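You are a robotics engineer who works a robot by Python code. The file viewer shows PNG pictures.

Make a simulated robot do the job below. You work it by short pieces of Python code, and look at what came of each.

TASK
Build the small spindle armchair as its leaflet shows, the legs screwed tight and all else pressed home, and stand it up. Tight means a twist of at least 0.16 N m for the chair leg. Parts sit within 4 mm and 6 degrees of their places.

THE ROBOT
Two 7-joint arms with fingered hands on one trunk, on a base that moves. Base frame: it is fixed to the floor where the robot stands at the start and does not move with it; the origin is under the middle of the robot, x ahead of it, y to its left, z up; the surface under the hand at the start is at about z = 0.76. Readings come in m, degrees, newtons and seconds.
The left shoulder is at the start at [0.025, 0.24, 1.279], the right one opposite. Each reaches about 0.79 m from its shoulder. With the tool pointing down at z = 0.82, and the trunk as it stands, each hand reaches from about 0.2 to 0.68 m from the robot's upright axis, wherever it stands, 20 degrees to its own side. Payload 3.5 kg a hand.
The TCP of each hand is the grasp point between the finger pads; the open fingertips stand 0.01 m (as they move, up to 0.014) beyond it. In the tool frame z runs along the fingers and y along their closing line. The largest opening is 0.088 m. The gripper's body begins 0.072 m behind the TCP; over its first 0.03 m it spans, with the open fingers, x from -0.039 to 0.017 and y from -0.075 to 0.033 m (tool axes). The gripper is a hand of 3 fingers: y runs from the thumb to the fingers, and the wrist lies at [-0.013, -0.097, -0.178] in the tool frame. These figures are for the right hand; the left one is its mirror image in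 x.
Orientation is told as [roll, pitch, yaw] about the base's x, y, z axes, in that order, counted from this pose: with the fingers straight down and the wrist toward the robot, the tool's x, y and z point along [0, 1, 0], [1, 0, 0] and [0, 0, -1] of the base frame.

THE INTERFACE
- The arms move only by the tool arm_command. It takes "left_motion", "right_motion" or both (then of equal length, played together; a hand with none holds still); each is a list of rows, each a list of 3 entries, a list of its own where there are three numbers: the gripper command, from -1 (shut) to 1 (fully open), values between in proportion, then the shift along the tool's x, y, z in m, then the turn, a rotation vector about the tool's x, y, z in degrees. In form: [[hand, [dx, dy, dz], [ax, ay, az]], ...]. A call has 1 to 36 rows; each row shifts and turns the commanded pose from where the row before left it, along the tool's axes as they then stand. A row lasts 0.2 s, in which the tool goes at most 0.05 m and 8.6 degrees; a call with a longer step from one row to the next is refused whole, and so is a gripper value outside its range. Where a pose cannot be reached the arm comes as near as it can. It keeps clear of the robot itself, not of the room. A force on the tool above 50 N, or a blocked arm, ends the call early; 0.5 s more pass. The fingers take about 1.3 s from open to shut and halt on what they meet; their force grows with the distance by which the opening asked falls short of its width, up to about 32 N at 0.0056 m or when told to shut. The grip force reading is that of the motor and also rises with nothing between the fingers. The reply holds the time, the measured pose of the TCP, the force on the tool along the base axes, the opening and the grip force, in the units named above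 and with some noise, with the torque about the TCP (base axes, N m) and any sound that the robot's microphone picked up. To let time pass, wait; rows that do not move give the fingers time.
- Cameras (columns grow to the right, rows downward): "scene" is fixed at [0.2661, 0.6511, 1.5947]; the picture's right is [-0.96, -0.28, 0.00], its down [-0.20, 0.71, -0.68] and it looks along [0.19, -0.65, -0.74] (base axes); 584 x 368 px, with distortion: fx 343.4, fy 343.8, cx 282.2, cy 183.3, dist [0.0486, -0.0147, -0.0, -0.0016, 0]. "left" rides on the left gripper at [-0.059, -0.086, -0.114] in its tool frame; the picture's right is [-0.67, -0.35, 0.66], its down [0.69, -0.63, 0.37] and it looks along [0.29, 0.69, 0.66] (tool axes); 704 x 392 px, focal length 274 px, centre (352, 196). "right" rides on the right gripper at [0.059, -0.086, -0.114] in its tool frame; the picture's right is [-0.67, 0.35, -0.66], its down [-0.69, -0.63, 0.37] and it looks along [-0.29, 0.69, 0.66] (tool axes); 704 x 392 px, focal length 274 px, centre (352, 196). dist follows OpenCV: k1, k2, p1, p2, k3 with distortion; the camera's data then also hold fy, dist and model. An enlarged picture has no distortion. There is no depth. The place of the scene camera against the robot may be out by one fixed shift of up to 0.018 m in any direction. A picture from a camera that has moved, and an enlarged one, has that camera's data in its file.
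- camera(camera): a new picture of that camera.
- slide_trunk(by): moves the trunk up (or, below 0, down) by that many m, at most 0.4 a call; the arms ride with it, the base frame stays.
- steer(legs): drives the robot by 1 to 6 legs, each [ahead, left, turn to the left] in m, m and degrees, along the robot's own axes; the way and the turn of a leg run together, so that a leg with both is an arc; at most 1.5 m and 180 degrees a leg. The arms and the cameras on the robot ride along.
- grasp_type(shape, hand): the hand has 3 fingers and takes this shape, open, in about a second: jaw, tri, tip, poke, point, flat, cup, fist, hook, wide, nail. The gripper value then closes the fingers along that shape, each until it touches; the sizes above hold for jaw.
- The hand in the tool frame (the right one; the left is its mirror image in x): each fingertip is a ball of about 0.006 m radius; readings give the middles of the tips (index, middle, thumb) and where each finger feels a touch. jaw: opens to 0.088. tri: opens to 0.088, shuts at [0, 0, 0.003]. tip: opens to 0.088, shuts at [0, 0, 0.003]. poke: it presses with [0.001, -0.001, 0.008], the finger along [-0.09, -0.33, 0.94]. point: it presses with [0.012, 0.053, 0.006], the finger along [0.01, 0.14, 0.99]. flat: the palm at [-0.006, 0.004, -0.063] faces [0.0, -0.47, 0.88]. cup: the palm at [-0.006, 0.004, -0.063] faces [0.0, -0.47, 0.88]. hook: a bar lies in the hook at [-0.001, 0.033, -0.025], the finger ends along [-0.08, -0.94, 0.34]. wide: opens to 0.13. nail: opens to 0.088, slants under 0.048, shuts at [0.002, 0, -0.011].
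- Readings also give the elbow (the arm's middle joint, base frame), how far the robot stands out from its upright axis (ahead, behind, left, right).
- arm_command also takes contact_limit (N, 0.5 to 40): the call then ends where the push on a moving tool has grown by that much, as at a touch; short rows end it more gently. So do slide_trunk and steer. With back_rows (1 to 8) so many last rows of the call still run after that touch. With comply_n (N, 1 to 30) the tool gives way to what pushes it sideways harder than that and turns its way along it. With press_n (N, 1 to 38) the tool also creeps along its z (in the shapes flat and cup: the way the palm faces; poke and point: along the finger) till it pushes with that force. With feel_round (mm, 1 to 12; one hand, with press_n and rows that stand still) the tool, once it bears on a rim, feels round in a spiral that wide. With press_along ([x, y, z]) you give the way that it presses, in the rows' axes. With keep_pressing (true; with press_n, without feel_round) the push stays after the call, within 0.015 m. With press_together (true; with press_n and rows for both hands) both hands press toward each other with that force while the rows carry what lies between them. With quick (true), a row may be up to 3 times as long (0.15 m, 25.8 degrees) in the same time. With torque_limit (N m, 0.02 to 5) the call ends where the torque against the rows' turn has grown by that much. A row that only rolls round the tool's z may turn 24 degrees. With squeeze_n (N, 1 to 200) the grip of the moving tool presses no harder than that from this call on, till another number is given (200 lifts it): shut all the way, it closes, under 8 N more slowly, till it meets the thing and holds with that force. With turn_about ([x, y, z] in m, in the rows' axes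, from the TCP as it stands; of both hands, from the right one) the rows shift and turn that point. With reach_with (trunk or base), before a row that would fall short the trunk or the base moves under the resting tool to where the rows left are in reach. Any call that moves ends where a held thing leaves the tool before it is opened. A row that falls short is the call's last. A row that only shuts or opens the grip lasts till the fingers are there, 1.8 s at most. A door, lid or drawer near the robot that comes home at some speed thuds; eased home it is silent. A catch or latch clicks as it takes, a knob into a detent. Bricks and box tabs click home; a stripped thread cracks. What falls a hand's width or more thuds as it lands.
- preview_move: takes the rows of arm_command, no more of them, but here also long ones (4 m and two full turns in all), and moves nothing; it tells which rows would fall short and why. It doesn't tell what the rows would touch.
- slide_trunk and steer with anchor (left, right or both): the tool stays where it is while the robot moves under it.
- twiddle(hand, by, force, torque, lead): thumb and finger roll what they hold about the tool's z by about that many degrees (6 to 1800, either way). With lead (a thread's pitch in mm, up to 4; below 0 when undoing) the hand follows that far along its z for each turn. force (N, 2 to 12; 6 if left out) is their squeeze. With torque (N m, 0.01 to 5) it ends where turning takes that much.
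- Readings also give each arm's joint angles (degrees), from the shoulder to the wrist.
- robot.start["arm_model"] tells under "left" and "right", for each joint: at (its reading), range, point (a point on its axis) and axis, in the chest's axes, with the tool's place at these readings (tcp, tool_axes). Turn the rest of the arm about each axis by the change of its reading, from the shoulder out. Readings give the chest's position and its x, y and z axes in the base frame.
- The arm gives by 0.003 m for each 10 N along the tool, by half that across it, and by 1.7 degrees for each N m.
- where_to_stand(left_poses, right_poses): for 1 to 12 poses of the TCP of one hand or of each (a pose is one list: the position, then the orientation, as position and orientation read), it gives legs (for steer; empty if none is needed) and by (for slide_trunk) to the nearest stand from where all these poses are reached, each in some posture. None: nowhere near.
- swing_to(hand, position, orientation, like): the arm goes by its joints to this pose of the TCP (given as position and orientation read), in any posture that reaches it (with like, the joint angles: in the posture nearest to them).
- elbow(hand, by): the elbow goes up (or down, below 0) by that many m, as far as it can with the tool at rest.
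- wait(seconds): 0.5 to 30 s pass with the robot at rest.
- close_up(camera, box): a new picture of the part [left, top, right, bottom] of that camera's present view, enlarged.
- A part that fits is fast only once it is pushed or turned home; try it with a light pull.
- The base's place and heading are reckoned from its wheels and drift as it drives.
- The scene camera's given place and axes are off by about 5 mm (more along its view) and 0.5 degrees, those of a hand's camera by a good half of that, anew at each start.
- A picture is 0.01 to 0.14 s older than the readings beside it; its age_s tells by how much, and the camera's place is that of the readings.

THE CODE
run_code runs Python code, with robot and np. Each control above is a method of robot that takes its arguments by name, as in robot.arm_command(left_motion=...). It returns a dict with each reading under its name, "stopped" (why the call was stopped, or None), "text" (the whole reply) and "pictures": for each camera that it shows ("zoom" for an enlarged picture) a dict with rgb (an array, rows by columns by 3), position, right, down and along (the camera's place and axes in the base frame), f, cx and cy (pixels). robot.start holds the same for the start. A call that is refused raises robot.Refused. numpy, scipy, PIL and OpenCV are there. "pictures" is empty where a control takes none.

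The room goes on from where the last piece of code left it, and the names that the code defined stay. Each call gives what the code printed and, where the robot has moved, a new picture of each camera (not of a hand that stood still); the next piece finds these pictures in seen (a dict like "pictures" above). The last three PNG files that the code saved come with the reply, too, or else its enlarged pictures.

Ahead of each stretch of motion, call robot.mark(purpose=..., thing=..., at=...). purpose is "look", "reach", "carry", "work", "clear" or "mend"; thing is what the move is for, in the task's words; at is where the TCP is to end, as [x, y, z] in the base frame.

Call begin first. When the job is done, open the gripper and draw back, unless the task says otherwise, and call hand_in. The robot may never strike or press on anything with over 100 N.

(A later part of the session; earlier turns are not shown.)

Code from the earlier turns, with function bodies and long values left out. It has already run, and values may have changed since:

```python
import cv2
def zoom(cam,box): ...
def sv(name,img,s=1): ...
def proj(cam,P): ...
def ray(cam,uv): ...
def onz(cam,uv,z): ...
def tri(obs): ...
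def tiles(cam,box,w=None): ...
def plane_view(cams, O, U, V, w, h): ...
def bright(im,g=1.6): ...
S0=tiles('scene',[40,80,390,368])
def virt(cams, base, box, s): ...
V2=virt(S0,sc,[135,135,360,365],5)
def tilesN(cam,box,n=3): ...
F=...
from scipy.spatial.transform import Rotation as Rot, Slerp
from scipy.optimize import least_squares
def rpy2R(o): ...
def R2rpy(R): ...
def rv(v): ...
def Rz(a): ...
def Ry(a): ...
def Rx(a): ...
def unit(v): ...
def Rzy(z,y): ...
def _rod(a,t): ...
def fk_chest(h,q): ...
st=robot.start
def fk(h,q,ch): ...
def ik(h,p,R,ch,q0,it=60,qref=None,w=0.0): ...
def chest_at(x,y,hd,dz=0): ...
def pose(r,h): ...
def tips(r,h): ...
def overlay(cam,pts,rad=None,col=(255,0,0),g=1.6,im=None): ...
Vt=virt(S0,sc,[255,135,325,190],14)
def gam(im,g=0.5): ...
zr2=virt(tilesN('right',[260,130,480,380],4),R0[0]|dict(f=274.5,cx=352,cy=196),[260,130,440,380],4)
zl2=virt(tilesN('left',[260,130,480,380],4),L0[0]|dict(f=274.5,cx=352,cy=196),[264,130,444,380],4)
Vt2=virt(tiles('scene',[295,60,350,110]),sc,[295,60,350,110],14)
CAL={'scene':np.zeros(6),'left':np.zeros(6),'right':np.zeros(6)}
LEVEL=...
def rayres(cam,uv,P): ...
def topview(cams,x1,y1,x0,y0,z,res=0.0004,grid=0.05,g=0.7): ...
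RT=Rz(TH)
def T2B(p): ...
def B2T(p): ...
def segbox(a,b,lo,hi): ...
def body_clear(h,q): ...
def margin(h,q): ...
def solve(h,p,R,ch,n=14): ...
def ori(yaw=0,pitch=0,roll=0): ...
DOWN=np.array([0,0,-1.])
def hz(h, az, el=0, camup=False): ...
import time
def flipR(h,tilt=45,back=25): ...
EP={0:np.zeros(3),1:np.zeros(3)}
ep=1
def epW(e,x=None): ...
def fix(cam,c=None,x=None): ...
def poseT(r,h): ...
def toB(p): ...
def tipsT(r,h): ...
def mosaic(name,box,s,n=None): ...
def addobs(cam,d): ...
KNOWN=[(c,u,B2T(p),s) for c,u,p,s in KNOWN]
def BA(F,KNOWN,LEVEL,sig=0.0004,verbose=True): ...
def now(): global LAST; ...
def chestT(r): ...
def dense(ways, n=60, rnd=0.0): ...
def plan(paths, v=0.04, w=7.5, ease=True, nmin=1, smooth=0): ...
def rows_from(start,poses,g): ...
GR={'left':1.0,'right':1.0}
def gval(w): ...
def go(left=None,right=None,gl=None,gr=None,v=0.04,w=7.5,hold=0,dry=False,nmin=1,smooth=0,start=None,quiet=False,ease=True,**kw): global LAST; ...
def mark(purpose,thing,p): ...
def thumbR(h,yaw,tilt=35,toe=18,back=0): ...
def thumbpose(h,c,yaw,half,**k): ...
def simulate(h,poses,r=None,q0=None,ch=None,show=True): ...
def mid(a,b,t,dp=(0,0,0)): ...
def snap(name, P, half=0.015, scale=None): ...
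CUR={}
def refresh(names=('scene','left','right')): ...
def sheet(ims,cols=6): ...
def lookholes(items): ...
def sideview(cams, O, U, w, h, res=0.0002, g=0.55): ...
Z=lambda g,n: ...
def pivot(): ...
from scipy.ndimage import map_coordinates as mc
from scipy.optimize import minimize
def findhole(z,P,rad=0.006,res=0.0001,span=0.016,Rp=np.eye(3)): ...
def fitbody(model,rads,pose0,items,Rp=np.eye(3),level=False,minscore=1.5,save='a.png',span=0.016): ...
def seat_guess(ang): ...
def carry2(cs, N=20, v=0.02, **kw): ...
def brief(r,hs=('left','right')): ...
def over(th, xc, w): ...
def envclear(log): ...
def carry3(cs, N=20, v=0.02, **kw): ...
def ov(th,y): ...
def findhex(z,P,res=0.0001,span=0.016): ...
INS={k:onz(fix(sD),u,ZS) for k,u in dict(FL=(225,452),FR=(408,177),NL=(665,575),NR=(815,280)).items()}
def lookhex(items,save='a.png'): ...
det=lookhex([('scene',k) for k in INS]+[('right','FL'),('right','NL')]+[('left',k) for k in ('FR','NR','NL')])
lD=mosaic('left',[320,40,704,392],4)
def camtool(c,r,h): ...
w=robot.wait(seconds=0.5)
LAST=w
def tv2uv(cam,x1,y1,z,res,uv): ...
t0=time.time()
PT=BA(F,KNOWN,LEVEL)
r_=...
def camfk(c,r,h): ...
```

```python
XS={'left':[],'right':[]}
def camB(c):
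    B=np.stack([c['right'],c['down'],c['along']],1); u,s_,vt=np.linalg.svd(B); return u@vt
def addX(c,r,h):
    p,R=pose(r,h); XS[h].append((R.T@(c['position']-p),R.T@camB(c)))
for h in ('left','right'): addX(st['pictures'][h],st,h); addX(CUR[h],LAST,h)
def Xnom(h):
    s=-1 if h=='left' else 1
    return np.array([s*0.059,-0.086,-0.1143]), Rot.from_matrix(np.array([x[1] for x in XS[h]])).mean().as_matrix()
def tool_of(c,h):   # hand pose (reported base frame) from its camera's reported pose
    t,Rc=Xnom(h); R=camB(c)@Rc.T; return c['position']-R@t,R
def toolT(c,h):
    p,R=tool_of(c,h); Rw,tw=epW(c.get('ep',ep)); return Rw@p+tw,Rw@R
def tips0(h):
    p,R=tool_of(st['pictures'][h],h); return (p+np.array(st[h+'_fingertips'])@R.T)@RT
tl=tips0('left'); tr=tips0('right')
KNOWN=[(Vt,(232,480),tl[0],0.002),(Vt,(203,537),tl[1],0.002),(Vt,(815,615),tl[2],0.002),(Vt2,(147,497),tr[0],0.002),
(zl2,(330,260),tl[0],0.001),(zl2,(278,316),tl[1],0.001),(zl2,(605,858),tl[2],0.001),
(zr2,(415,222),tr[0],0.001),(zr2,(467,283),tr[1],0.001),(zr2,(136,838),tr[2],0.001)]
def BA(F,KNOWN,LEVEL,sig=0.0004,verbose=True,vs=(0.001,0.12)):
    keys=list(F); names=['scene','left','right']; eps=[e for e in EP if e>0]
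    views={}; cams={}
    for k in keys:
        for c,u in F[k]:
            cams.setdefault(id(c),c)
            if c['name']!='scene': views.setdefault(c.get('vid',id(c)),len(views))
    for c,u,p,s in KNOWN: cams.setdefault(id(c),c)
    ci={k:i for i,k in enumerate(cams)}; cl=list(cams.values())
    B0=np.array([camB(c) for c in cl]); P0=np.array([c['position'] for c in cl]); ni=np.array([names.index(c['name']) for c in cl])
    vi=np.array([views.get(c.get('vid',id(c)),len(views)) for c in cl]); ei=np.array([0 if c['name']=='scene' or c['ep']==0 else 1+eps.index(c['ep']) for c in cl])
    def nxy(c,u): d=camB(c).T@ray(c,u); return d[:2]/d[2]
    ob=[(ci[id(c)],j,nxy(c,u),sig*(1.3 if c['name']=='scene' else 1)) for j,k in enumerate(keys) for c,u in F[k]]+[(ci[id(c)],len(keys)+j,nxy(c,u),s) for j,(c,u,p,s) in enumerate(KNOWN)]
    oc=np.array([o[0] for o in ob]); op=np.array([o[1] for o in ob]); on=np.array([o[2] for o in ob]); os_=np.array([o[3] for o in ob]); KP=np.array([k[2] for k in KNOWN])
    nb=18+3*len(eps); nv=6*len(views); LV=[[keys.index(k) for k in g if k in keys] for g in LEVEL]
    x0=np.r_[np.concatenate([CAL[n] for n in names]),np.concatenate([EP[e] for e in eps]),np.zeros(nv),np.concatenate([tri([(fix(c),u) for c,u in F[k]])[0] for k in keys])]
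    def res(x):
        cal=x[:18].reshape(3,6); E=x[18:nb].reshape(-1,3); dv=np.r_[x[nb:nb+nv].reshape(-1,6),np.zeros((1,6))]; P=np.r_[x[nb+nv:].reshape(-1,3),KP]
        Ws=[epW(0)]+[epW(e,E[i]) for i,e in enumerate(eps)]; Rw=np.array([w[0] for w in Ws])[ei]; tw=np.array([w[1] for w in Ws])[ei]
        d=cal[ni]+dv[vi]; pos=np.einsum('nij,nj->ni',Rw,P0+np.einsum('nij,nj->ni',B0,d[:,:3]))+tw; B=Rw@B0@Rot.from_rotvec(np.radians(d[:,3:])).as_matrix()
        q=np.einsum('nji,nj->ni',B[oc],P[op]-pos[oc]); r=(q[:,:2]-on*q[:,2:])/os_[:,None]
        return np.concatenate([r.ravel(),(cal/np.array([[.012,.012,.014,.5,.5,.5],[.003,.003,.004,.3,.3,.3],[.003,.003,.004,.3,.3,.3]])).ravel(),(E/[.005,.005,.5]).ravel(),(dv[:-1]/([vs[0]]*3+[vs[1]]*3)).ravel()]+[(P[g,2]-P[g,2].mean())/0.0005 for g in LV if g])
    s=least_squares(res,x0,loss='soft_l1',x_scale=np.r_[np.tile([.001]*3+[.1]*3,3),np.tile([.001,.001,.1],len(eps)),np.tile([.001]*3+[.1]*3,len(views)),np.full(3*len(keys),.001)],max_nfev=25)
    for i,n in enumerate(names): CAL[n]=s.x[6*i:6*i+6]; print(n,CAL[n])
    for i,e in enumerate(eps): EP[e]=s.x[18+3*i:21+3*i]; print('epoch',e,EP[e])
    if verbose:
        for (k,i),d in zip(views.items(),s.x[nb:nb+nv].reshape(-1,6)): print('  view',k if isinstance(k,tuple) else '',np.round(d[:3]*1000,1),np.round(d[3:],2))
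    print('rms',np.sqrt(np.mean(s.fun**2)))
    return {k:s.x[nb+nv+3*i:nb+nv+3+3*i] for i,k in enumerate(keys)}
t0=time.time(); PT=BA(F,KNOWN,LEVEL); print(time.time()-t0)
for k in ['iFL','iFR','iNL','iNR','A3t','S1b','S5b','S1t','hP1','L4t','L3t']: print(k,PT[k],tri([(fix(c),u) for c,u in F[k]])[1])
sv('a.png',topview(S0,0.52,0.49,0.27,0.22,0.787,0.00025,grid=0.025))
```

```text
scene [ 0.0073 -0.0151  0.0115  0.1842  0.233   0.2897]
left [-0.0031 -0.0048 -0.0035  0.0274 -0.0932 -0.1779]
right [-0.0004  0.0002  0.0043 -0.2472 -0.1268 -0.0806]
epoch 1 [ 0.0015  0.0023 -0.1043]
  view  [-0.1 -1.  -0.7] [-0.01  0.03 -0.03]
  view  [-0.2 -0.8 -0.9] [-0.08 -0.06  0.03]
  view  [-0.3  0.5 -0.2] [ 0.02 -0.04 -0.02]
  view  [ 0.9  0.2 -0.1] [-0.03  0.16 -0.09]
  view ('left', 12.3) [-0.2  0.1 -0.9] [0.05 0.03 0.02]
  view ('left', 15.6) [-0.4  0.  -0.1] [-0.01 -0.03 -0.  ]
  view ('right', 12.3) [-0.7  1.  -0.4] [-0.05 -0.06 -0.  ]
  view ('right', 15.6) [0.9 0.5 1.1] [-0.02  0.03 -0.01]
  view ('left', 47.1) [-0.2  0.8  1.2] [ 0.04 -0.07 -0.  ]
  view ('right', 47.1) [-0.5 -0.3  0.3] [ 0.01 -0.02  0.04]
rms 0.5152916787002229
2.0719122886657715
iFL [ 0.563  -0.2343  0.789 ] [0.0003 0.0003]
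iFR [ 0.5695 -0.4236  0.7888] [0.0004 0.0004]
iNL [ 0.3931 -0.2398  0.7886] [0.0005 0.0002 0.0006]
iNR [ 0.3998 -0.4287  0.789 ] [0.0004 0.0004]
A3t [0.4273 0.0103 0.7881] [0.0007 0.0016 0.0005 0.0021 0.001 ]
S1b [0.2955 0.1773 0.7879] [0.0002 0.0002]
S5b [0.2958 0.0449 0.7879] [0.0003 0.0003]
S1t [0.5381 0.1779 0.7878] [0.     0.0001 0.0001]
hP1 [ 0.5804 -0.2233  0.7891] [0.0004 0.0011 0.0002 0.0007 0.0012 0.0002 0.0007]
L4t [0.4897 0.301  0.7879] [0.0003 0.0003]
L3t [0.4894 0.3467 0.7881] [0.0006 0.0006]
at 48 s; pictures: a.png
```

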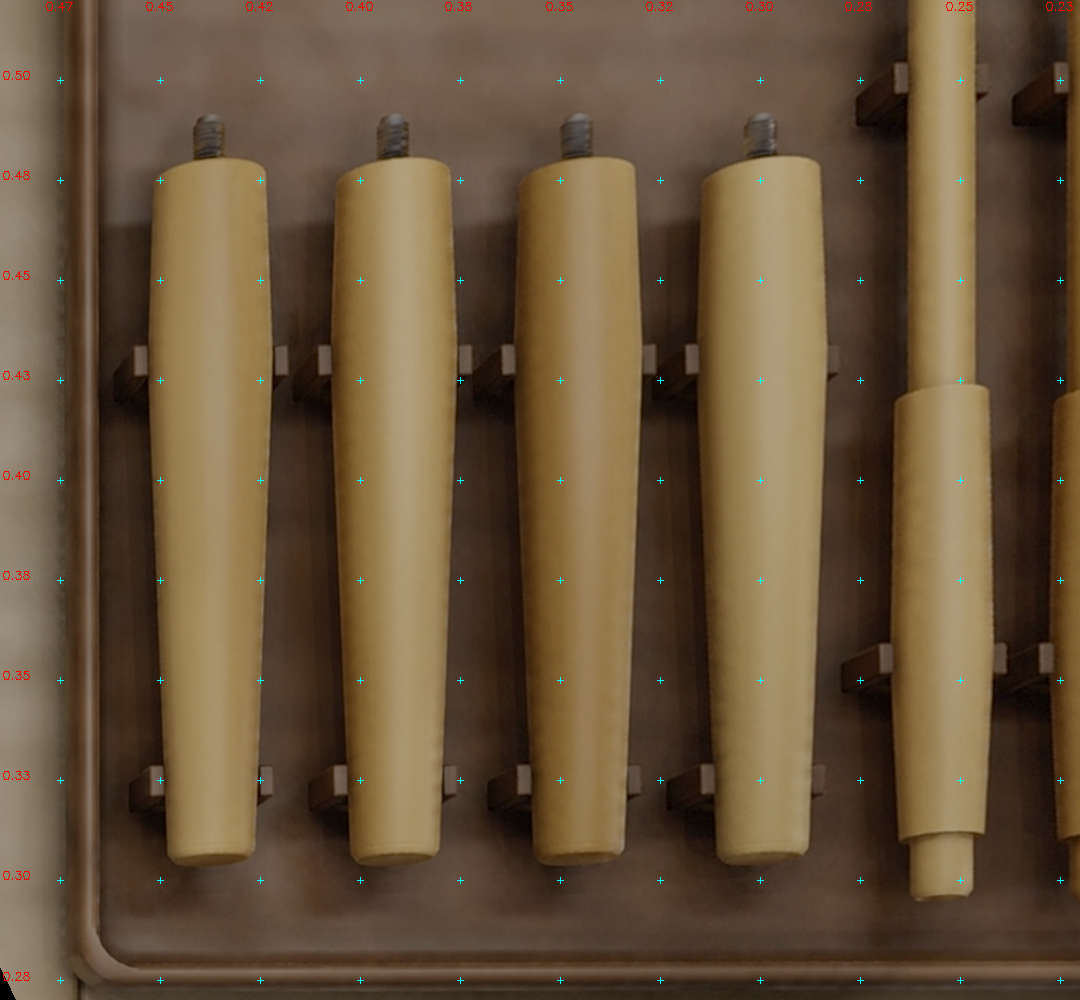

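```python
PROF={'leg':np.array([[0,0.0105],[0.122,0.0149],[0.173,0.0133],[0.1731,0.0039],[0.1855,0.0039]]),
'spindle':np.array([[0,0.005],[0.015,0.005],[0.0151,0.0064],[0.075,0.008],[0.231,0.0058],[0.2311,0.0045],[0.2425,0.0045]]),
'post':np.array([[0,0.007],[0.015,0.007],[0.0151,0.0095],[0.055,0.011],[0.127,0.0103],[0.1271,0.0075],[0.232,0.0075],[0.2321,0.006],[0.246,0.006]]),
'short':np.array([[0,0.0058],[0.015,0.0058],[0.0151,0.0078],[0.045,0.0098],[0.126,0.0062],[0.1261,0.0045],[0.137,0.0045]])}
def strip(name,A,d,s0,s1):
    base=fix(CUR[name]); W,H=(584,368) if name=='scene' else (704,392)
    S=np.linspace(s0,s1,40); P=A+S[:,None]*d; q=proj(base,P); dep=(P-base['position'])@base['along']
    ok=(dep>0.02)&(q[:,0]>0)&(q[:,0]<W)&(q[:,1]>0)&(q[:,1]<H)
    if not ok.any(): return []
    out=[]; i=0; idx=np.where(ok)[0]
    while i<len(idx):
        k=idx[i]; m=0.024*base['f']/dep[k]; hh=max(H/12,1.6*m); hw=hh*W/H
        j=i
        while j+1<len(idx) and abs(q[idx[j+1],0]-q[k,0])<2*(hw-m) and abs(q[idx[j+1],1]-q[k,1])<2*(hh-m): j+=1
        c=(q[k]+q[idx[j]])/2; hh=min(hh,H/2); hw=min(hw,W/2); l=np.clip(c[0]-hw,0,W-2*hw); t=np.clip(c[1]-hh,0,H-2*hh)
        z=zoom(name,[float(l),float(t),float(l+2*hw),float(t+2*hh)]); z['name']=name; z['ep']=ep; out.append(z); i=j+1
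    return out
def rodview(name,A,d,kind,s0,s1,res=0.0002,rng_=0.006,amax=3,pad=0.012,adj=None,skip=()):
    zs=strip(name,A,d,s0-pad,s1+pad)
    if not zs: return None
    cs=[fix(z) for z in zs]
    if adj is not None: cs=[adj(c) for c in cs]
    C=cs[0]['position']; n=unit(np.cross(d,A-C)); hw=PROF[kind][:,1].max()+rng_+0.004
    w=int((s1-s0+2*pad)/res); h=int(2*hw/res); im=plane_view(cs,A+(s0-pad)*d-hw*n,res*d,res*n,w,h)
    f=cv2.GaussianBlur(im.astype(np.float32),(0,0),sigmaX=3,sigmaY=1.5); ch=np.gradient(f[...,0]-f[...,2],axis=0); br=np.abs(np.gradient(f.mean(2),axis=0))
    sq=lambda a:np.sign(a)*np.sqrt(np.abs(a))
    S=np.arange(s0,s1,0.001)
    for a,b in skip: S=S[(S<a)|(S>b)]
    r=np.interp(S,*PROF[kind].T); X=(S-s0+pad)/res; sm=S.mean()
    def score(a,b,dr=0):
        t=a+b*(S-sm); lo=(hw+t-r-dr)/res; hi=(hw+t+r+dr)/res
        return (sq(mc(ch,[lo,X],order=1))-sq(mc(ch,[hi,X],order=1))+0.5*sq(mc(br,[lo,X],order=1))+0.5*sq(mc(br,[hi,X],order=1))).mean()
    best=max((score(a,b),a,b) for a in np.arange(-rng_,rng_,0.0003) for b in np.radians(np.arange(-amax,amax+.01,0.3)))
    x0=np.array([best[1]*1000,best[2]*50,0]); s=minimize(lambda x:-score(x[0]/1000,x[1]/50,np.clip(x[2],-1,1)/1000),x0,method='Nelder-Mead',options=dict(initial_simplex=x0+np.r_[[[0,0,0]],0.3*np.eye(3)]))
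    a,b,dr=s.x[0]/1000,s.x[1]/50,np.clip(s.x[2],-1,1)/1000
    o=gam(im,0.6).copy()
    for sg in (-1,1):
        for x,t in list(zip(X,a+b*(S-sm)+sg*(r+dr)))[::3]: cv2.circle(o,(int(round(x)),int(round((hw+t)/res))),1,(255,0,0),-1)
    for sx in PROF[kind][:,0]:
        x=int(round((sx-s0+pad)/res)); y=int(round((hw+a+b*(sx-sm))/res)); cv2.drawMarker(o,(x,y),(0,255,255),cv2.MARKER_CROSS,12,1)
    cv2.putText(o,f"{name} off {a*1000:.1f}mm ang {np.degrees(b):.1f} dr {dr*1000:.1f} s {-s.fun:.1f}",(3,12),0,0.45,(255,255,0),1)
    Pa=A+S[0]*d+(a+b*(S[0]-sm))*n; Pb=A+S[-1]*d+(a+b*(S[-1]-sm))*n; N=unit(np.cross(Pa-C,Pb-C))
    return dict(C=C,N=N,n=n,a=a,b=b,sm=sm,S=(S[0],S[-1]),img=o,score=-s.fun,dr=dr,name=name)
def rodfit(views,A,d,prior=(0.004,2.0),anchor=None):
    views=[v for v in views if v]; e1=unit(np.cross(d,[0.3,0.5,0.81])); e2=np.cross(d,e1); sm=np.mean([v['sm'] for v in views])
    def ax(x): dd=unit(d+x[2]*e1+x[3]*e2); return A+sm*d+x[0]*e1+x[1]*e2-sm*dd,dd
    def res(x):
        a,dd=ax(x); r=[((a+s*dd-v['C'])@v['N'])/v.get('sig',0.0007) for v in views for s in v['S']]
        if anchor is not None:
            for s_,P_,sg in anchor: e=a+s_*dd-P_; r+=[e@e1/sg,e@e2/sg]
        return np.r_[r,x[:2]/prior[0],x[2:]/np.radians(prior[1])]
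    s=least_squares(res,np.zeros(4),x_scale=[.001,.001,.01,.01]); return ax(s.x)
def showv(views,name='a.png'): sv(name,sheet([v['img'] for v in views if v],1))
def handcam(h):
    # camera pose tied to the hand's reading (so that offsets can be commanded)
    pc,Rc=toolT(CUR[h],h); p,R=poseT(LAST,h); return p-pc
LEGY=[0.2995,0.3455,0.3915,0.4375]; ZR=0.788; GX=0.392
mark('reach','chair leg',[GX,LEGY[0],ZR])
r=go(left=[([GX+0.003,LEGY[0]-0.03,0.865],ori(-90)),([GX,LEGY[0],0.828],ori(-90))],gl=gval(0.036),smooth=1)
refresh(('left','scene')); addX(CUR['left'],LAST,'left'); print('reading - camera',handcam('left'),LAST['left_fingertips'])
A=np.array([0.306,LEGY[0],ZR]); ex=np.array([1.,0,0])
vs=[rodview('left',A,ex,'leg',0.003,0.075),rodview('left',A,ex,'leg',0.003,0.17)]; showv(vs)
for v in vs: print(v['n'],v['a'],v['b'],'dy if level',v['a']/v['n'][1])
```

```text
t 49.4 stopped: None | trunk [-0.233, 0.221]
  left T [0.3934 0.2984 0.8259] rpy [ -0.1  -0.1 -90. ] F [-0.6 -0.4 -0.4] M [ 0.01  0.01 -0.03] w 0.0353 grip 0.0 q [22, 78, -28, 77, 148, -94, -72]
  + stops so far 1
   off target left [ 1.4 -1.1 -2.1] mm [-0.1  0.1 -0. ] elbow [0.1267 0.3589 1.0876]
reading - camera [ 0.0007  0.0007 -0.0034] [[-0.0047, 0.0241, 0.0034], [0.0091, 0.0243, 0.0036], [0.0003, -0.0254, 0.0037]]
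[ 0.      0.8903 -0.4554] 0.000240110266488779 0.0039279764480956835 dy if level 0.0002696996716146696
[ 0.      0.8903 -0.4554] 0.00047460432008767197 0.004888978964739932 dy if level 0.0005330910299936321
at 49 s; pictures: scene, left, a.png
```

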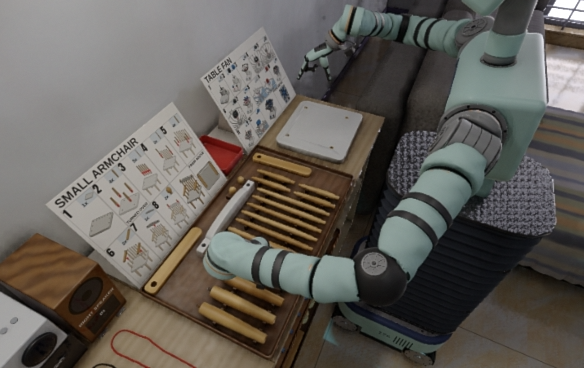

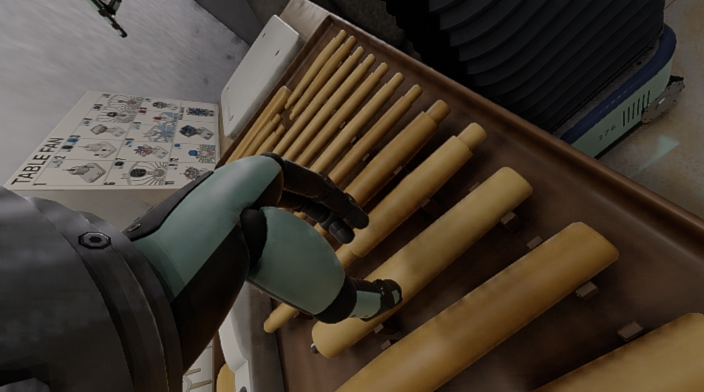

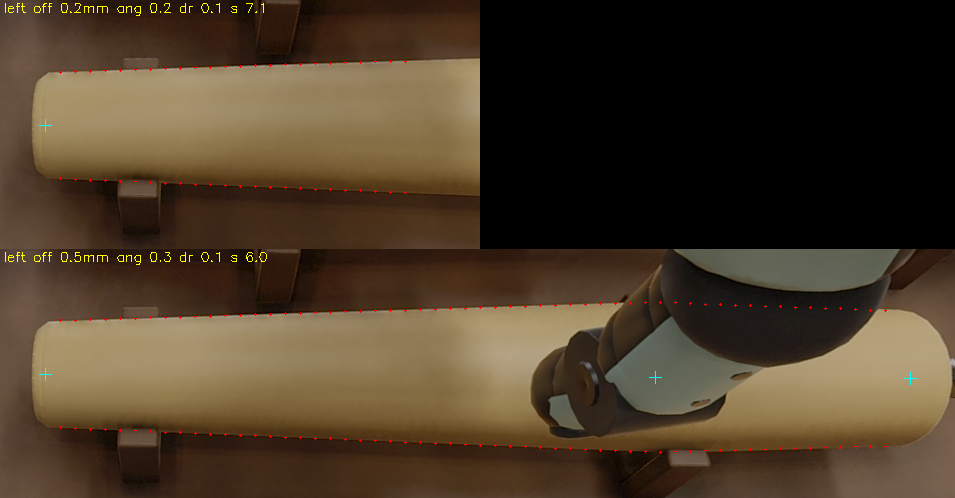

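```python
EST={}
def blend(a,b,t):
    w=Rot.from_matrix(b[1]@a[1].T).as_rotvec(); return (a[0]+(b[0]-a[0])*t, Rot.from_rotvec(w*t).as_matrix()@a[1])
def tie(z):
    h=z['name']
    if h!='scene' and h in EST:
        Rw,tw=epW(ep); p,R=EST[h]; p=Rw.T@(p-tw); R=Rw.T@R; t,Rc=Xnom(h); z['position']=p+R@t; z['right'],z['down'],z['along']=(R@Rc).T
    return z
_zoom=zoom
def zoom(cam,box):
    z=_zoom(cam,box); z['name']=cam; z['ep']=ep; return tie(z)
def refresh(names=('scene','left','right')):
    for n in names:
        c=robot.camera(camera=n)['pictures'][n]; c['name']=n; c['ep']=ep; c['vid']=(n,LAST['clock']); CUR[n]=tie(c)
def measured(h):
    c=robot.camera(camera=h)['pictures'][h]; c['name']=h; c['ep']=ep; addX(c,LAST,h)
    return blend(poseT(LAST,h),toolT(c,h),0.5)
def update(h,cmd=None,a=0.35):
    m=measured(h)
    if cmd is None or np.linalg.norm(m[0]-cmd[0])>0.004 or np.linalg.norm(LAST[h+'_wrist_force'])>4: EST[h]=m
    else: EST[h]=(blend(cmd,m,a)[0],blend(cmd,m,0.7)[1])
    refresh((h,)); return m
def go(left=None,right=None,gl=None,gr=None,v=0.04,w=7.5,hold=0,dry=False,nmin=1,smooth=0,quiet=False,ease=True,**kw):
    global LAST
    paths={}
    for h,ws in (('left',left),('right',right)):
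        if ws is not None: paths[h]=[EST[h]]+[(np.asarray(p,float),R) for p,R in ws]
    pl=plan(paths,v,w,ease=ease,nmin=nmin,smooth=smooth); mot={}
    for h,g in (('left',gl),('right',gr)):
        if h in pl:
            poses=pl[h]+[pl[h][-1]]*hold; g=GR[h] if g is None else g
            if callable(g): g=[g((i+1)/len(poses)) for i in range(len(poses))]
            mot[h]=rows_from(EST[h],poses,g)
            if not dry: GR[h]=g if not np.ndim(g) else g[-1]
    n=len(next(iter(mot.values())))
    if dry:
        for h in pl: simulate(h,pl[h])
        print(n,'rows;',robot.preview_move(**{h+'_motion':m[:36] for h,m in mot.items()})['text'].split('\n')[0:1 if quiet else 4]); return pl
    for i in range(0,n,36):
        LAST=robot.arm_command(**{h+'_motion':m[i:i+36] for h,m in mot.items()},**kw)
        if LAST['stopped']: break
    free=not LAST['stopped'] and not any(k in kw for k in ('press_n','comply_n'))
    ms={h:update(h,pl[h][-1] if free else None) for h in pl}
    if not quiet or LAST['stopped']:
        brief(LAST,list(pl))
        for h in pl:
            p,R=ms[h]; print('   off target',h,np.round((p-pl[h][-1][0])*1000,1),'mm',np.round(np.degrees(Rot.from_matrix(R@pl[h][-1][1].T).as_rotvec()),1),'elbow',B2T(LAST[h+'_elbow']))
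    return LAST
def grip(h,g,n=1,**kw):
    global LAST
    LAST=robot.arm_command(**{h+'_motion':Z(g,n)},**kw); GR[h]=g; brief(LAST,[h]); print('     tips',LAST[h+'_fingertips']); return LAST
_b2=brief
def brief(r,hs=('left','right')):
    r=dict(r); r['text']='\n'.join(l for l in r['text'].split('\n') if not l.startswith('stops so far')); r.pop('stops so far',None); _b2(r,hs)
update('right'); update('left',(np.array([GX,LEGY[0],0.828]),ori(-90))); print(EST['left'][0])
v=rodview('left',A,ex,'leg',0.003,0.10); dy=v['a']/v['n'][1]; print(dy)
tgt=np.array([GX,LEGY[0]+dy-0.0006,0.7895])
r=go(left=[(tgt+[0,0,0.024],ori(-90)),(tgt,ori(-90))],v=0.014)
if not LAST['stopped']: grip('left',-1,squeeze_n=25)
```

```text
[0.3923 0.299  0.8279]
0.002377116519139401
t 50.7 stopped: None | trunk [-0.233, 0.221]
  left T [0.3919 0.3029 0.7916] rpy [  0.4  -0.1 -90.1] F [0.2 1.3 4.3] M [-0.21 -0.05  0.06] w 0.035 grip 0.0 q [22, 73, -28, 71, 145, -94, -76]
     touch [None, [0.0097, 0.0389, -0.0017], None]
   off target left [-0.1  0.8  2.8] mm [-0.1 -0.4 -0.1] elbow [0.1335 0.3509 1.065 ]
t 52.1 stopped: None | trunk [-0.233, 0.221]
  left T [0.3943 0.3018 0.7897] rpy [  0.3   0.2 -90.1] F [-0.8 -0.8  0.3] mean [-0.02 -0.48  1.1 ] M [ 0.03  0.01 -0.13] w 0.0196 grip 25.0 q [22, 73, -28, 72, 144, -93, -76]
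     touch [[-0.0028, 0.0139, 0.002], [0.0106, 0.0135, 0.0022], [0.0007, -0.013, 0.003]]
     tips [[-0.0022, 0.0172, 0.0034], [0.0087, 0.0172, 0.0029], [0.0004, -0.016, 0.0017]]
at 52 s; pictures: scene, left, 340_zoom.png, 341_zoom.png, 342_zoom.png
```

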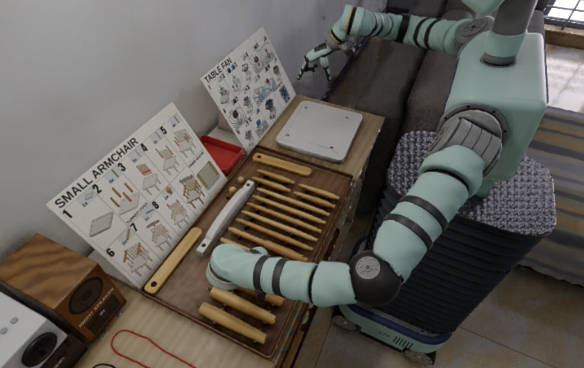

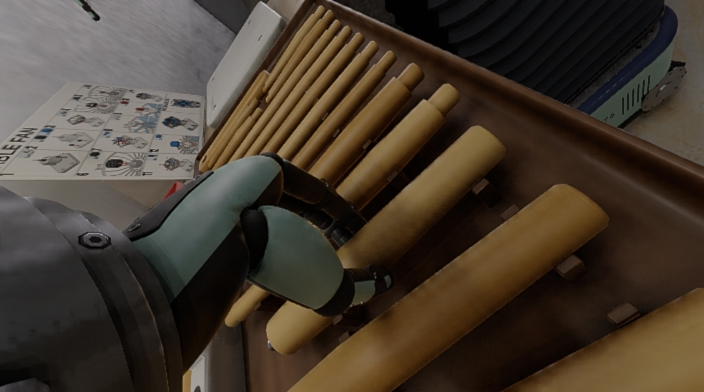

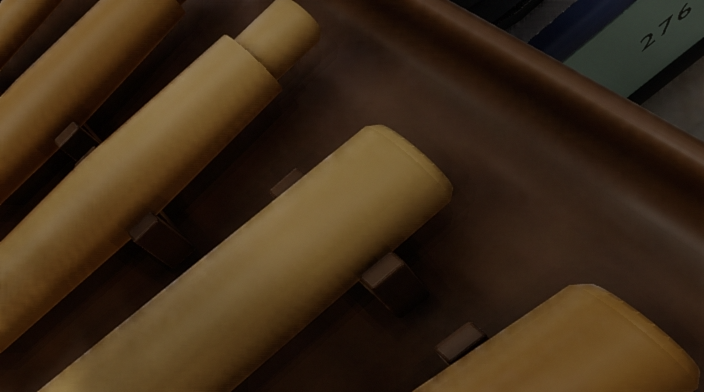

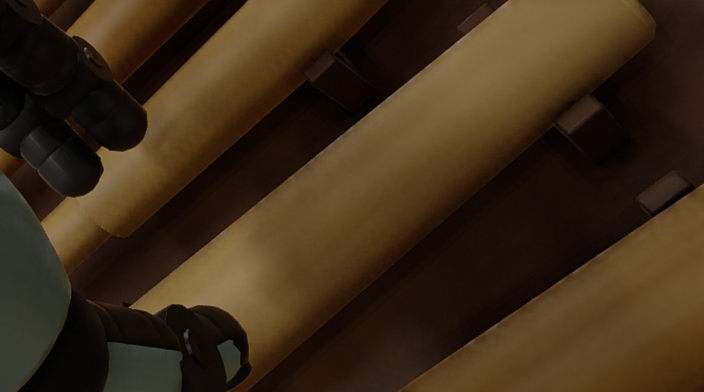

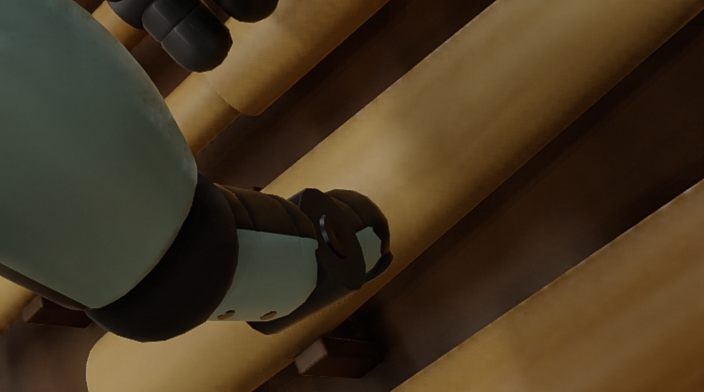

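```python
update('left')
HO=np.array([0.46,-0.14,0.92]); RHO=hz('left',-75,0,True); RR=ori(20)
def to_handover(dry=False,**kw):
    p,R=EST['left']; a=(p+[0,0,0.035],R); b=blend((p+[0,0,0.125],R),(HO,RHO),0.25); c=(HO,RHO)
    pr,Rr=EST['right']; e=(HO+[0,0,0.13],RR); m=blend((pr,Rr),e,0.4); m[0][2]=max(pr[2],e[0][2])
    return go(left=[a,b,c],right=[(np.r_[pr[:2],max(pr[2],1.01)],Rr),m,e],gr=gval(0.05),smooth=1,dry=dry,**kw)
pl=to_handover(dry=True)
print(min((p+R@[0.1,0,0])[2] for p,R in pl['left'][3:]))
```

```text
left err 0.0000 margin 3 body 0.119 low elbow [0.1364 0.2274 0.9053] q end [ 19.  36. -43. 114. 137.  19. -24.]
    room clearance of forearm (0.062, array([0.2835, 0.0508, 0.907 ]), 'table')
right err 0.0001 margin 26 body 0.137 low elbow [ 0.2987 -0.5854  1.0886] q end [  86.   33.  -54.  112.   93. -117.  107.]
    room clearance of forearm (0.17, array([ 0.2987, -0.5854,  1.0886]), 'sofa')
20 rows; ['every row is in reach', 'left fingertips at the last pose, as now bent (base frame): [[0.445, -0.218, 0.923], [0.445, -0.218, 0.911], [0.412, -0.22, 0.92]]', 'right fingertips at the last pose, as now bent (base frame): [[0.477, -0.21, 1.047], [0.426, -0.227, 1.087], [0.379, -0.227, 1.047]]']
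0.8199304369928713
at 52 s; pictures: scene
```

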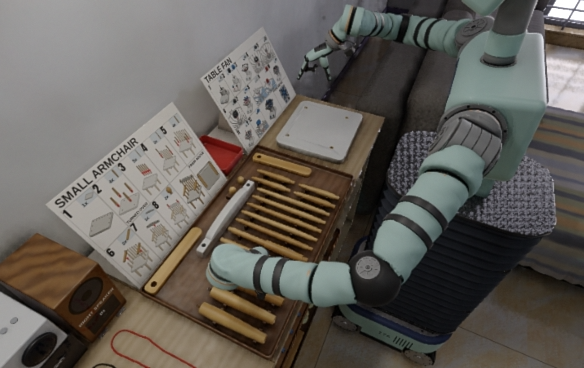

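```python
mark('carry','chair leg',HO)
r=to_handover()
refresh()
p,R=EST['left']; d=R[:,0]; A=p+R@np.array([-0.086,0,0.002])
vs=[rodview('left',A,d,'leg',0.003,0.075),rodview('right',A,d,'leg',0.005,0.17,skip=[(0.07,0.105)]),rodview('scene',A,d,'leg',0.005,0.17,skip=[(0.07,0.105)])]; showv(vs)
print(A,d); print(rodfit(vs,A,d))
```

```text
t 57.2 stopped: None | trunk [-0.233, 0.221]
  left T [ 0.4591 -0.1387  0.9207] rpy [-89.9   0.2  14.7] F [-0.2 -1.  -0.6] M [-0.02 -0.01 -0.02] w 0.0183 grip 24.8 q [28, 44, -55, 115, 119, 30, -2]
     touch [[-0.0026, 0.0126, 0.0039], [0.01, 0.0137, 0.0028], [0.0018, -0.0122, 0.0022]]
  right T [ 0.4611 -0.1399  1.0473] rpy [-0.1 -0.1 19.7] F [-0.7 -0.1  0.4] M [-0.02 -0.01 -0.01] w 0.048 grip 0.1 q [86, 33, -54, 112, 94, -117, 107]
   off target left [-1.3  0.8  1.2] mm [ 0.   0.2 -0.4] elbow [0.1781 0.2549 0.9431]
   off target right [ 0.8 -0.1 -1.4] mm [-0.1 -0.2 -0.3] elbow [ 0.3649 -0.4627  1.141 ]
[ 0.4603 -0.1417  1.0064] [-0.003   0.0003 -1.    ]
(array([ 0.4578, -0.1386,  1.0064]), array([ 0.0165, -0.0365, -0.9992]))
at 57 s; pictures: scene, right, left, a.png
```

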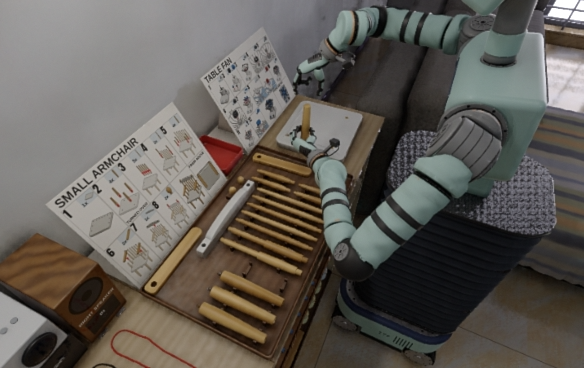

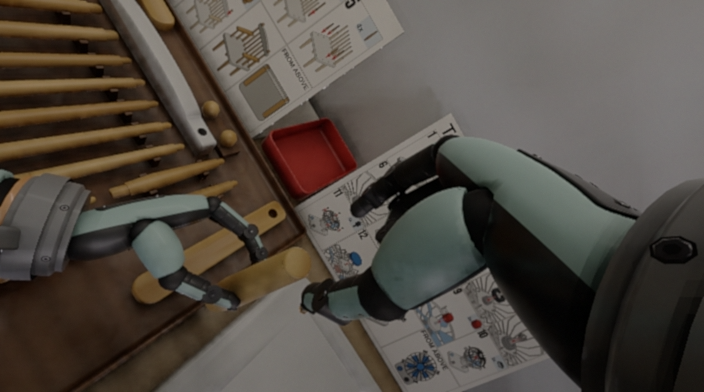

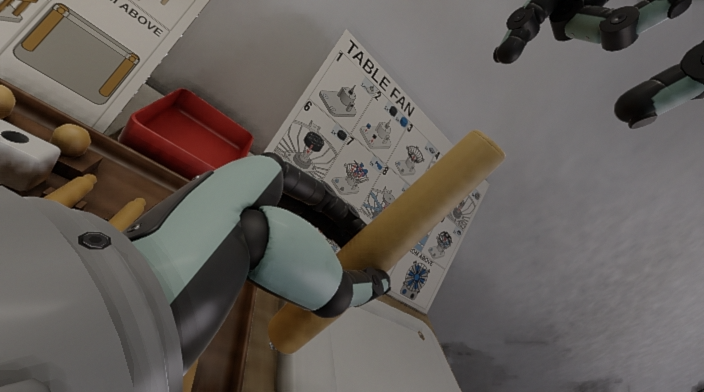

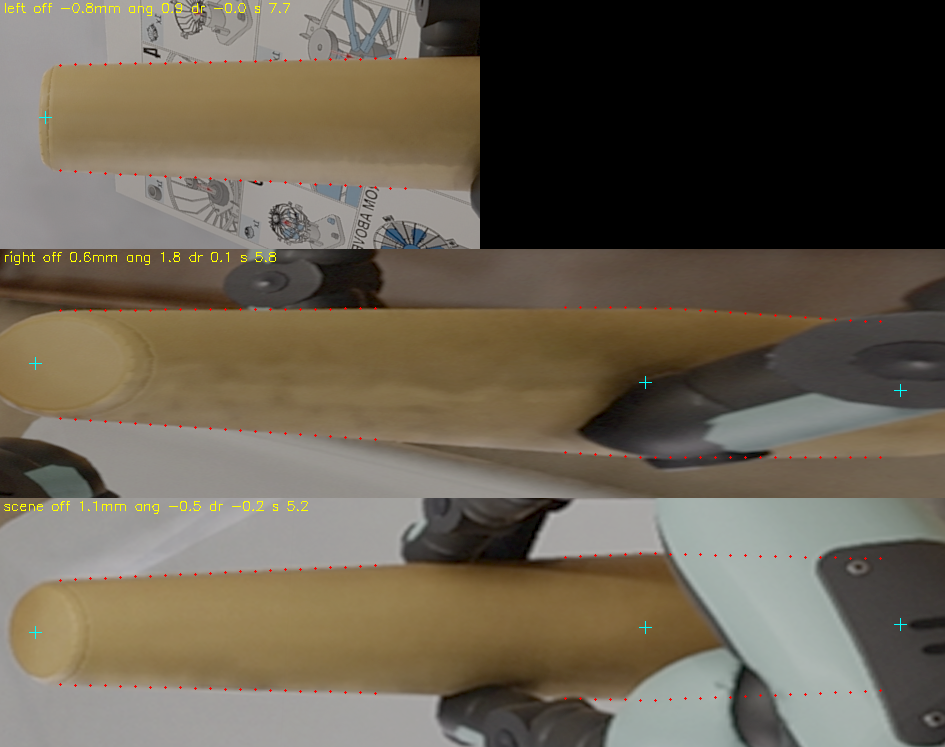

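```python
A,d=rodfit(vs,A,d); A=A+d*0.001
Rg=Rzy(d,RR[:,1]); tg=A+d*0.0062
mark('reach','chair leg',tg)
r=go(right=[(tg-d*0.02,Rg),(tg,Rg)],gr=gval(0.04),v=0.015)
refresh(('left','right'))
z=snap('left',A,half=0.03); sv('a.png',overlay(fix(z),tipsT(LAST,'right'),0.006,im=gam(z['rgb'],0.6)))
grip('right',-1,squeeze_n=20)
refresh(('left',)); z=snap('left',A,half=0.03); sv('b.png',gam(z['rgb'],0.6))
print(LAST['left_wrist_force'])
```

```text
t 58.5 stopped: None | trunk [-0.233, 0.221]
  right T [ 0.4585 -0.1382  0.9988] rpy [-2.   0.  19.7] F [-0.3 -0.5 -0.2] M [ 0.    0.03 -0.02] w 0.0378 grip 0.0 q [81, 32, -59, 113, 86, -115, 107]
   off target right [ 0.6 -0.   0.2] mm [ 0.2  0.2 -0.2] elbow [ 0.36   -0.4628  1.115 ]
t 60.0 stopped: None | trunk [-0.233, 0.221]
  right T [ 0.4586 -0.1383  0.9988] rpy [-2.   0.  19.7] F [ 1.2 -0.3  0.1] mean [ 0.07  0.1  -0.04] M [ 0.01 -0.03  0.  ] w 0.0191 grip 10.1 q [81, 32, -59, 113, 85, -115, 107]
     touch [[-0.0009, 0.0139, 0.0031], None, [-0.001, -0.0071, 0.0028]]
     tips [[0.0008, 0.0167, 0.0036], [-0.0067, -0.0028, -0.0408], [-0.0008, -0.0108, 0.0016]]
[-0.4, 0.6, 0.0]
at 60 s; pictures: scene, right, a.png, b.png
```

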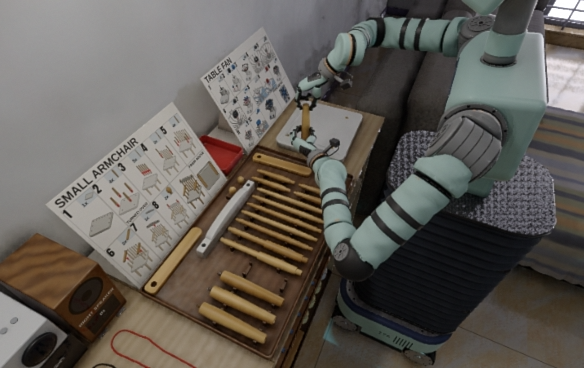

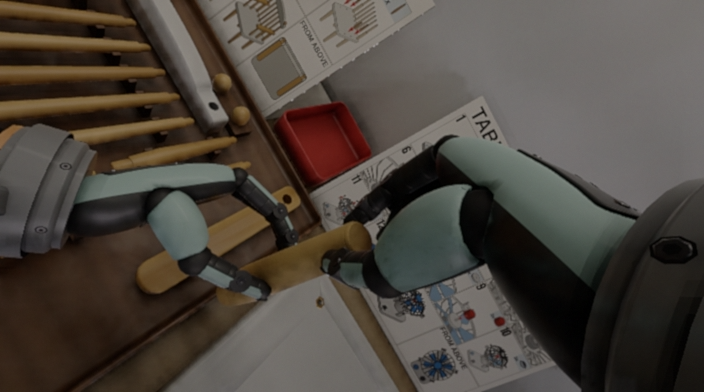

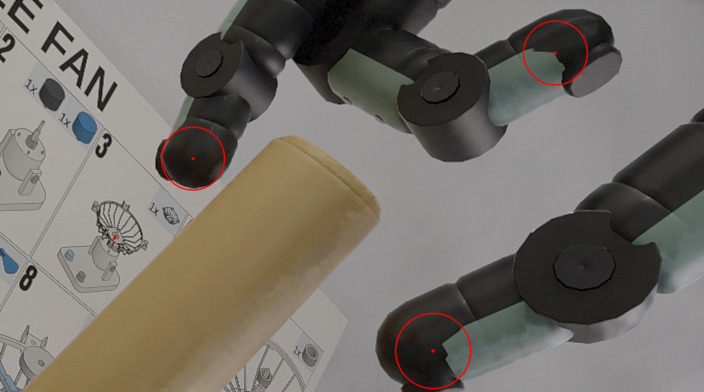

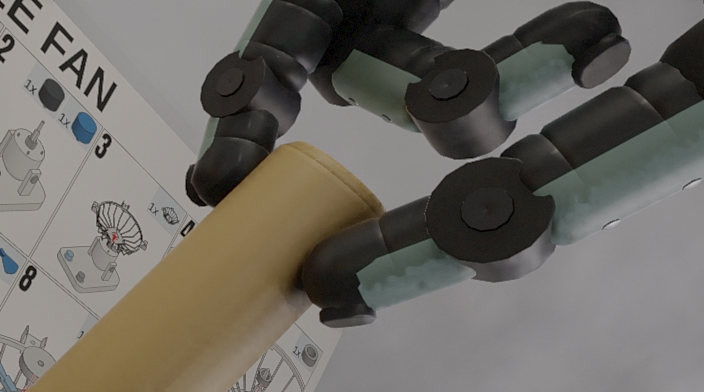

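```python
INS={k:PT['i'+k].copy() for k in INS}; ZS=0.7889
for k in INS: INS[k][2]=ZS
p,R=EST['left']; mark('clear','chair leg',p-0.06*R[:,2])
LAST=robot.arm_command(left_motion=Z(gval(0.06),3),right_motion=Z(-1,3)); GR['left']=gval(0.06); brief(LAST); print(LAST['right_fingertips'])
def legin(A,d):
    p,R=EST['right']; return R.T@(A-p),R.T@d
LA,Ld=np.array([-0.001,0.003,-0.0062]),np.array([0,0,1.])
def legpose(tip,R):
    # hand pose that puts the stud's tip at tip with the leg upright
    w=np.cross(R@Ld,DOWN); R2=Rot.from_rotvec(w).as_matrix()@R; return (np.asarray(tip)-R2@(LA+0.1855*Ld),R2)
mark('carry','chair leg',legpose(INS['FR'],RR)[0])
pr,Rr=EST['right']
r=go(left=[(p-0.035*R[:,2],R),(p-0.07*R[:,2]+[0,0,0.01],R)],right=[(pr,Rr),(pr+[0.005,-0.04,0.005],Rr)],v=0.025,quiet=True)
r=go(right=[legpose(INS['FR']+[-0.02,0.05,0.028],RR),legpose(INS['FR']+[0,0,0.008],RR)],v=0.035)
refresh()
p,R=EST['right']; A=p+R@LA; d=R@Ld
vs=[rodview('left',A,d,'leg',0.02,0.17),rodview('right',A,d,'leg',0.03,0.17),rodview('scene',A,d,'leg',0.02,0.17)]; showv(vs)
A2,d2=rodfit(vs,A,d); print(A2,d2,'tip',A2+0.1855*d2,'hole',INS['FR'])
ims=[]
for n in ('scene','left','right'):
    z=snap(n,INS['FR']+[0,0,0.008],half=0.025)
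    if z is not None: ims.append(overlay(fix(z),[INS['FR'],A2+0.1855*d2],None,im=gam(z['rgb'],0.6)))
sv('b.png',sheet(ims,2))
```

```text
t 62.1 stopped: None | trunk [-0.233, 0.221]
  left T [ 0.4591 -0.1386  0.9208] rpy [-89.9   0.2  14.7] F [-0.1  0.1 -1.1] mean [-0.25 -0.01  0.09] M [0.   0.   0.03] w 0.0619 grip 0.1 q [28, 44, -55, 115, 119, 30, -2]
  right T [ 0.4585 -0.1383  0.9988] rpy [-2.   0.  19.7] F [-0.3 -0.8  0.9] mean [0.04 0.01 0.11] M [ 0.03 -0.   -0.03] w 0.018 grip 18.4 q [81, 32, -59, 113, 85, -115, 107]
     touch [[0.0006, 0.0134, 0.0034], None, [0.0001, -0.0077, 0.0023]]
[[0.002, 0.0157, 0.0034], [-0.0069, -0.0026, -0.049], [-0.0003, -0.0099, 0.002]]
t 66.6 stopped: None | trunk [-0.233, 0.221]
  right T [ 0.5655 -0.4237  0.9748] rpy [-0.1 -0.1 20. ] F [-0.2  0.2 -0.4] M [ 0.04 -0.02 -0.02] w 0.0161 grip 19.3 q [53, 62, -32, 101, 87, -84, 46]
     touch [[-0.001, 0.0123, 0.0026], None, [-0.0022, -0.0062, 0.0025]]
   off target right [ 0.2 -0.5 -0.5] mm [-0.1 -0.1 -0. ] elbow [ 0.2487 -0.6305  1.0846]
[ 0.573  -0.4265  0.9821] [-0.0418 -0.0148 -0.999 ] tip [ 0.5652 -0.4292  0.7968] hole [ 0.5695 -0.4236  0.7889]
at 67 s; pictures: scene, right, left, a.png, b.png
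```

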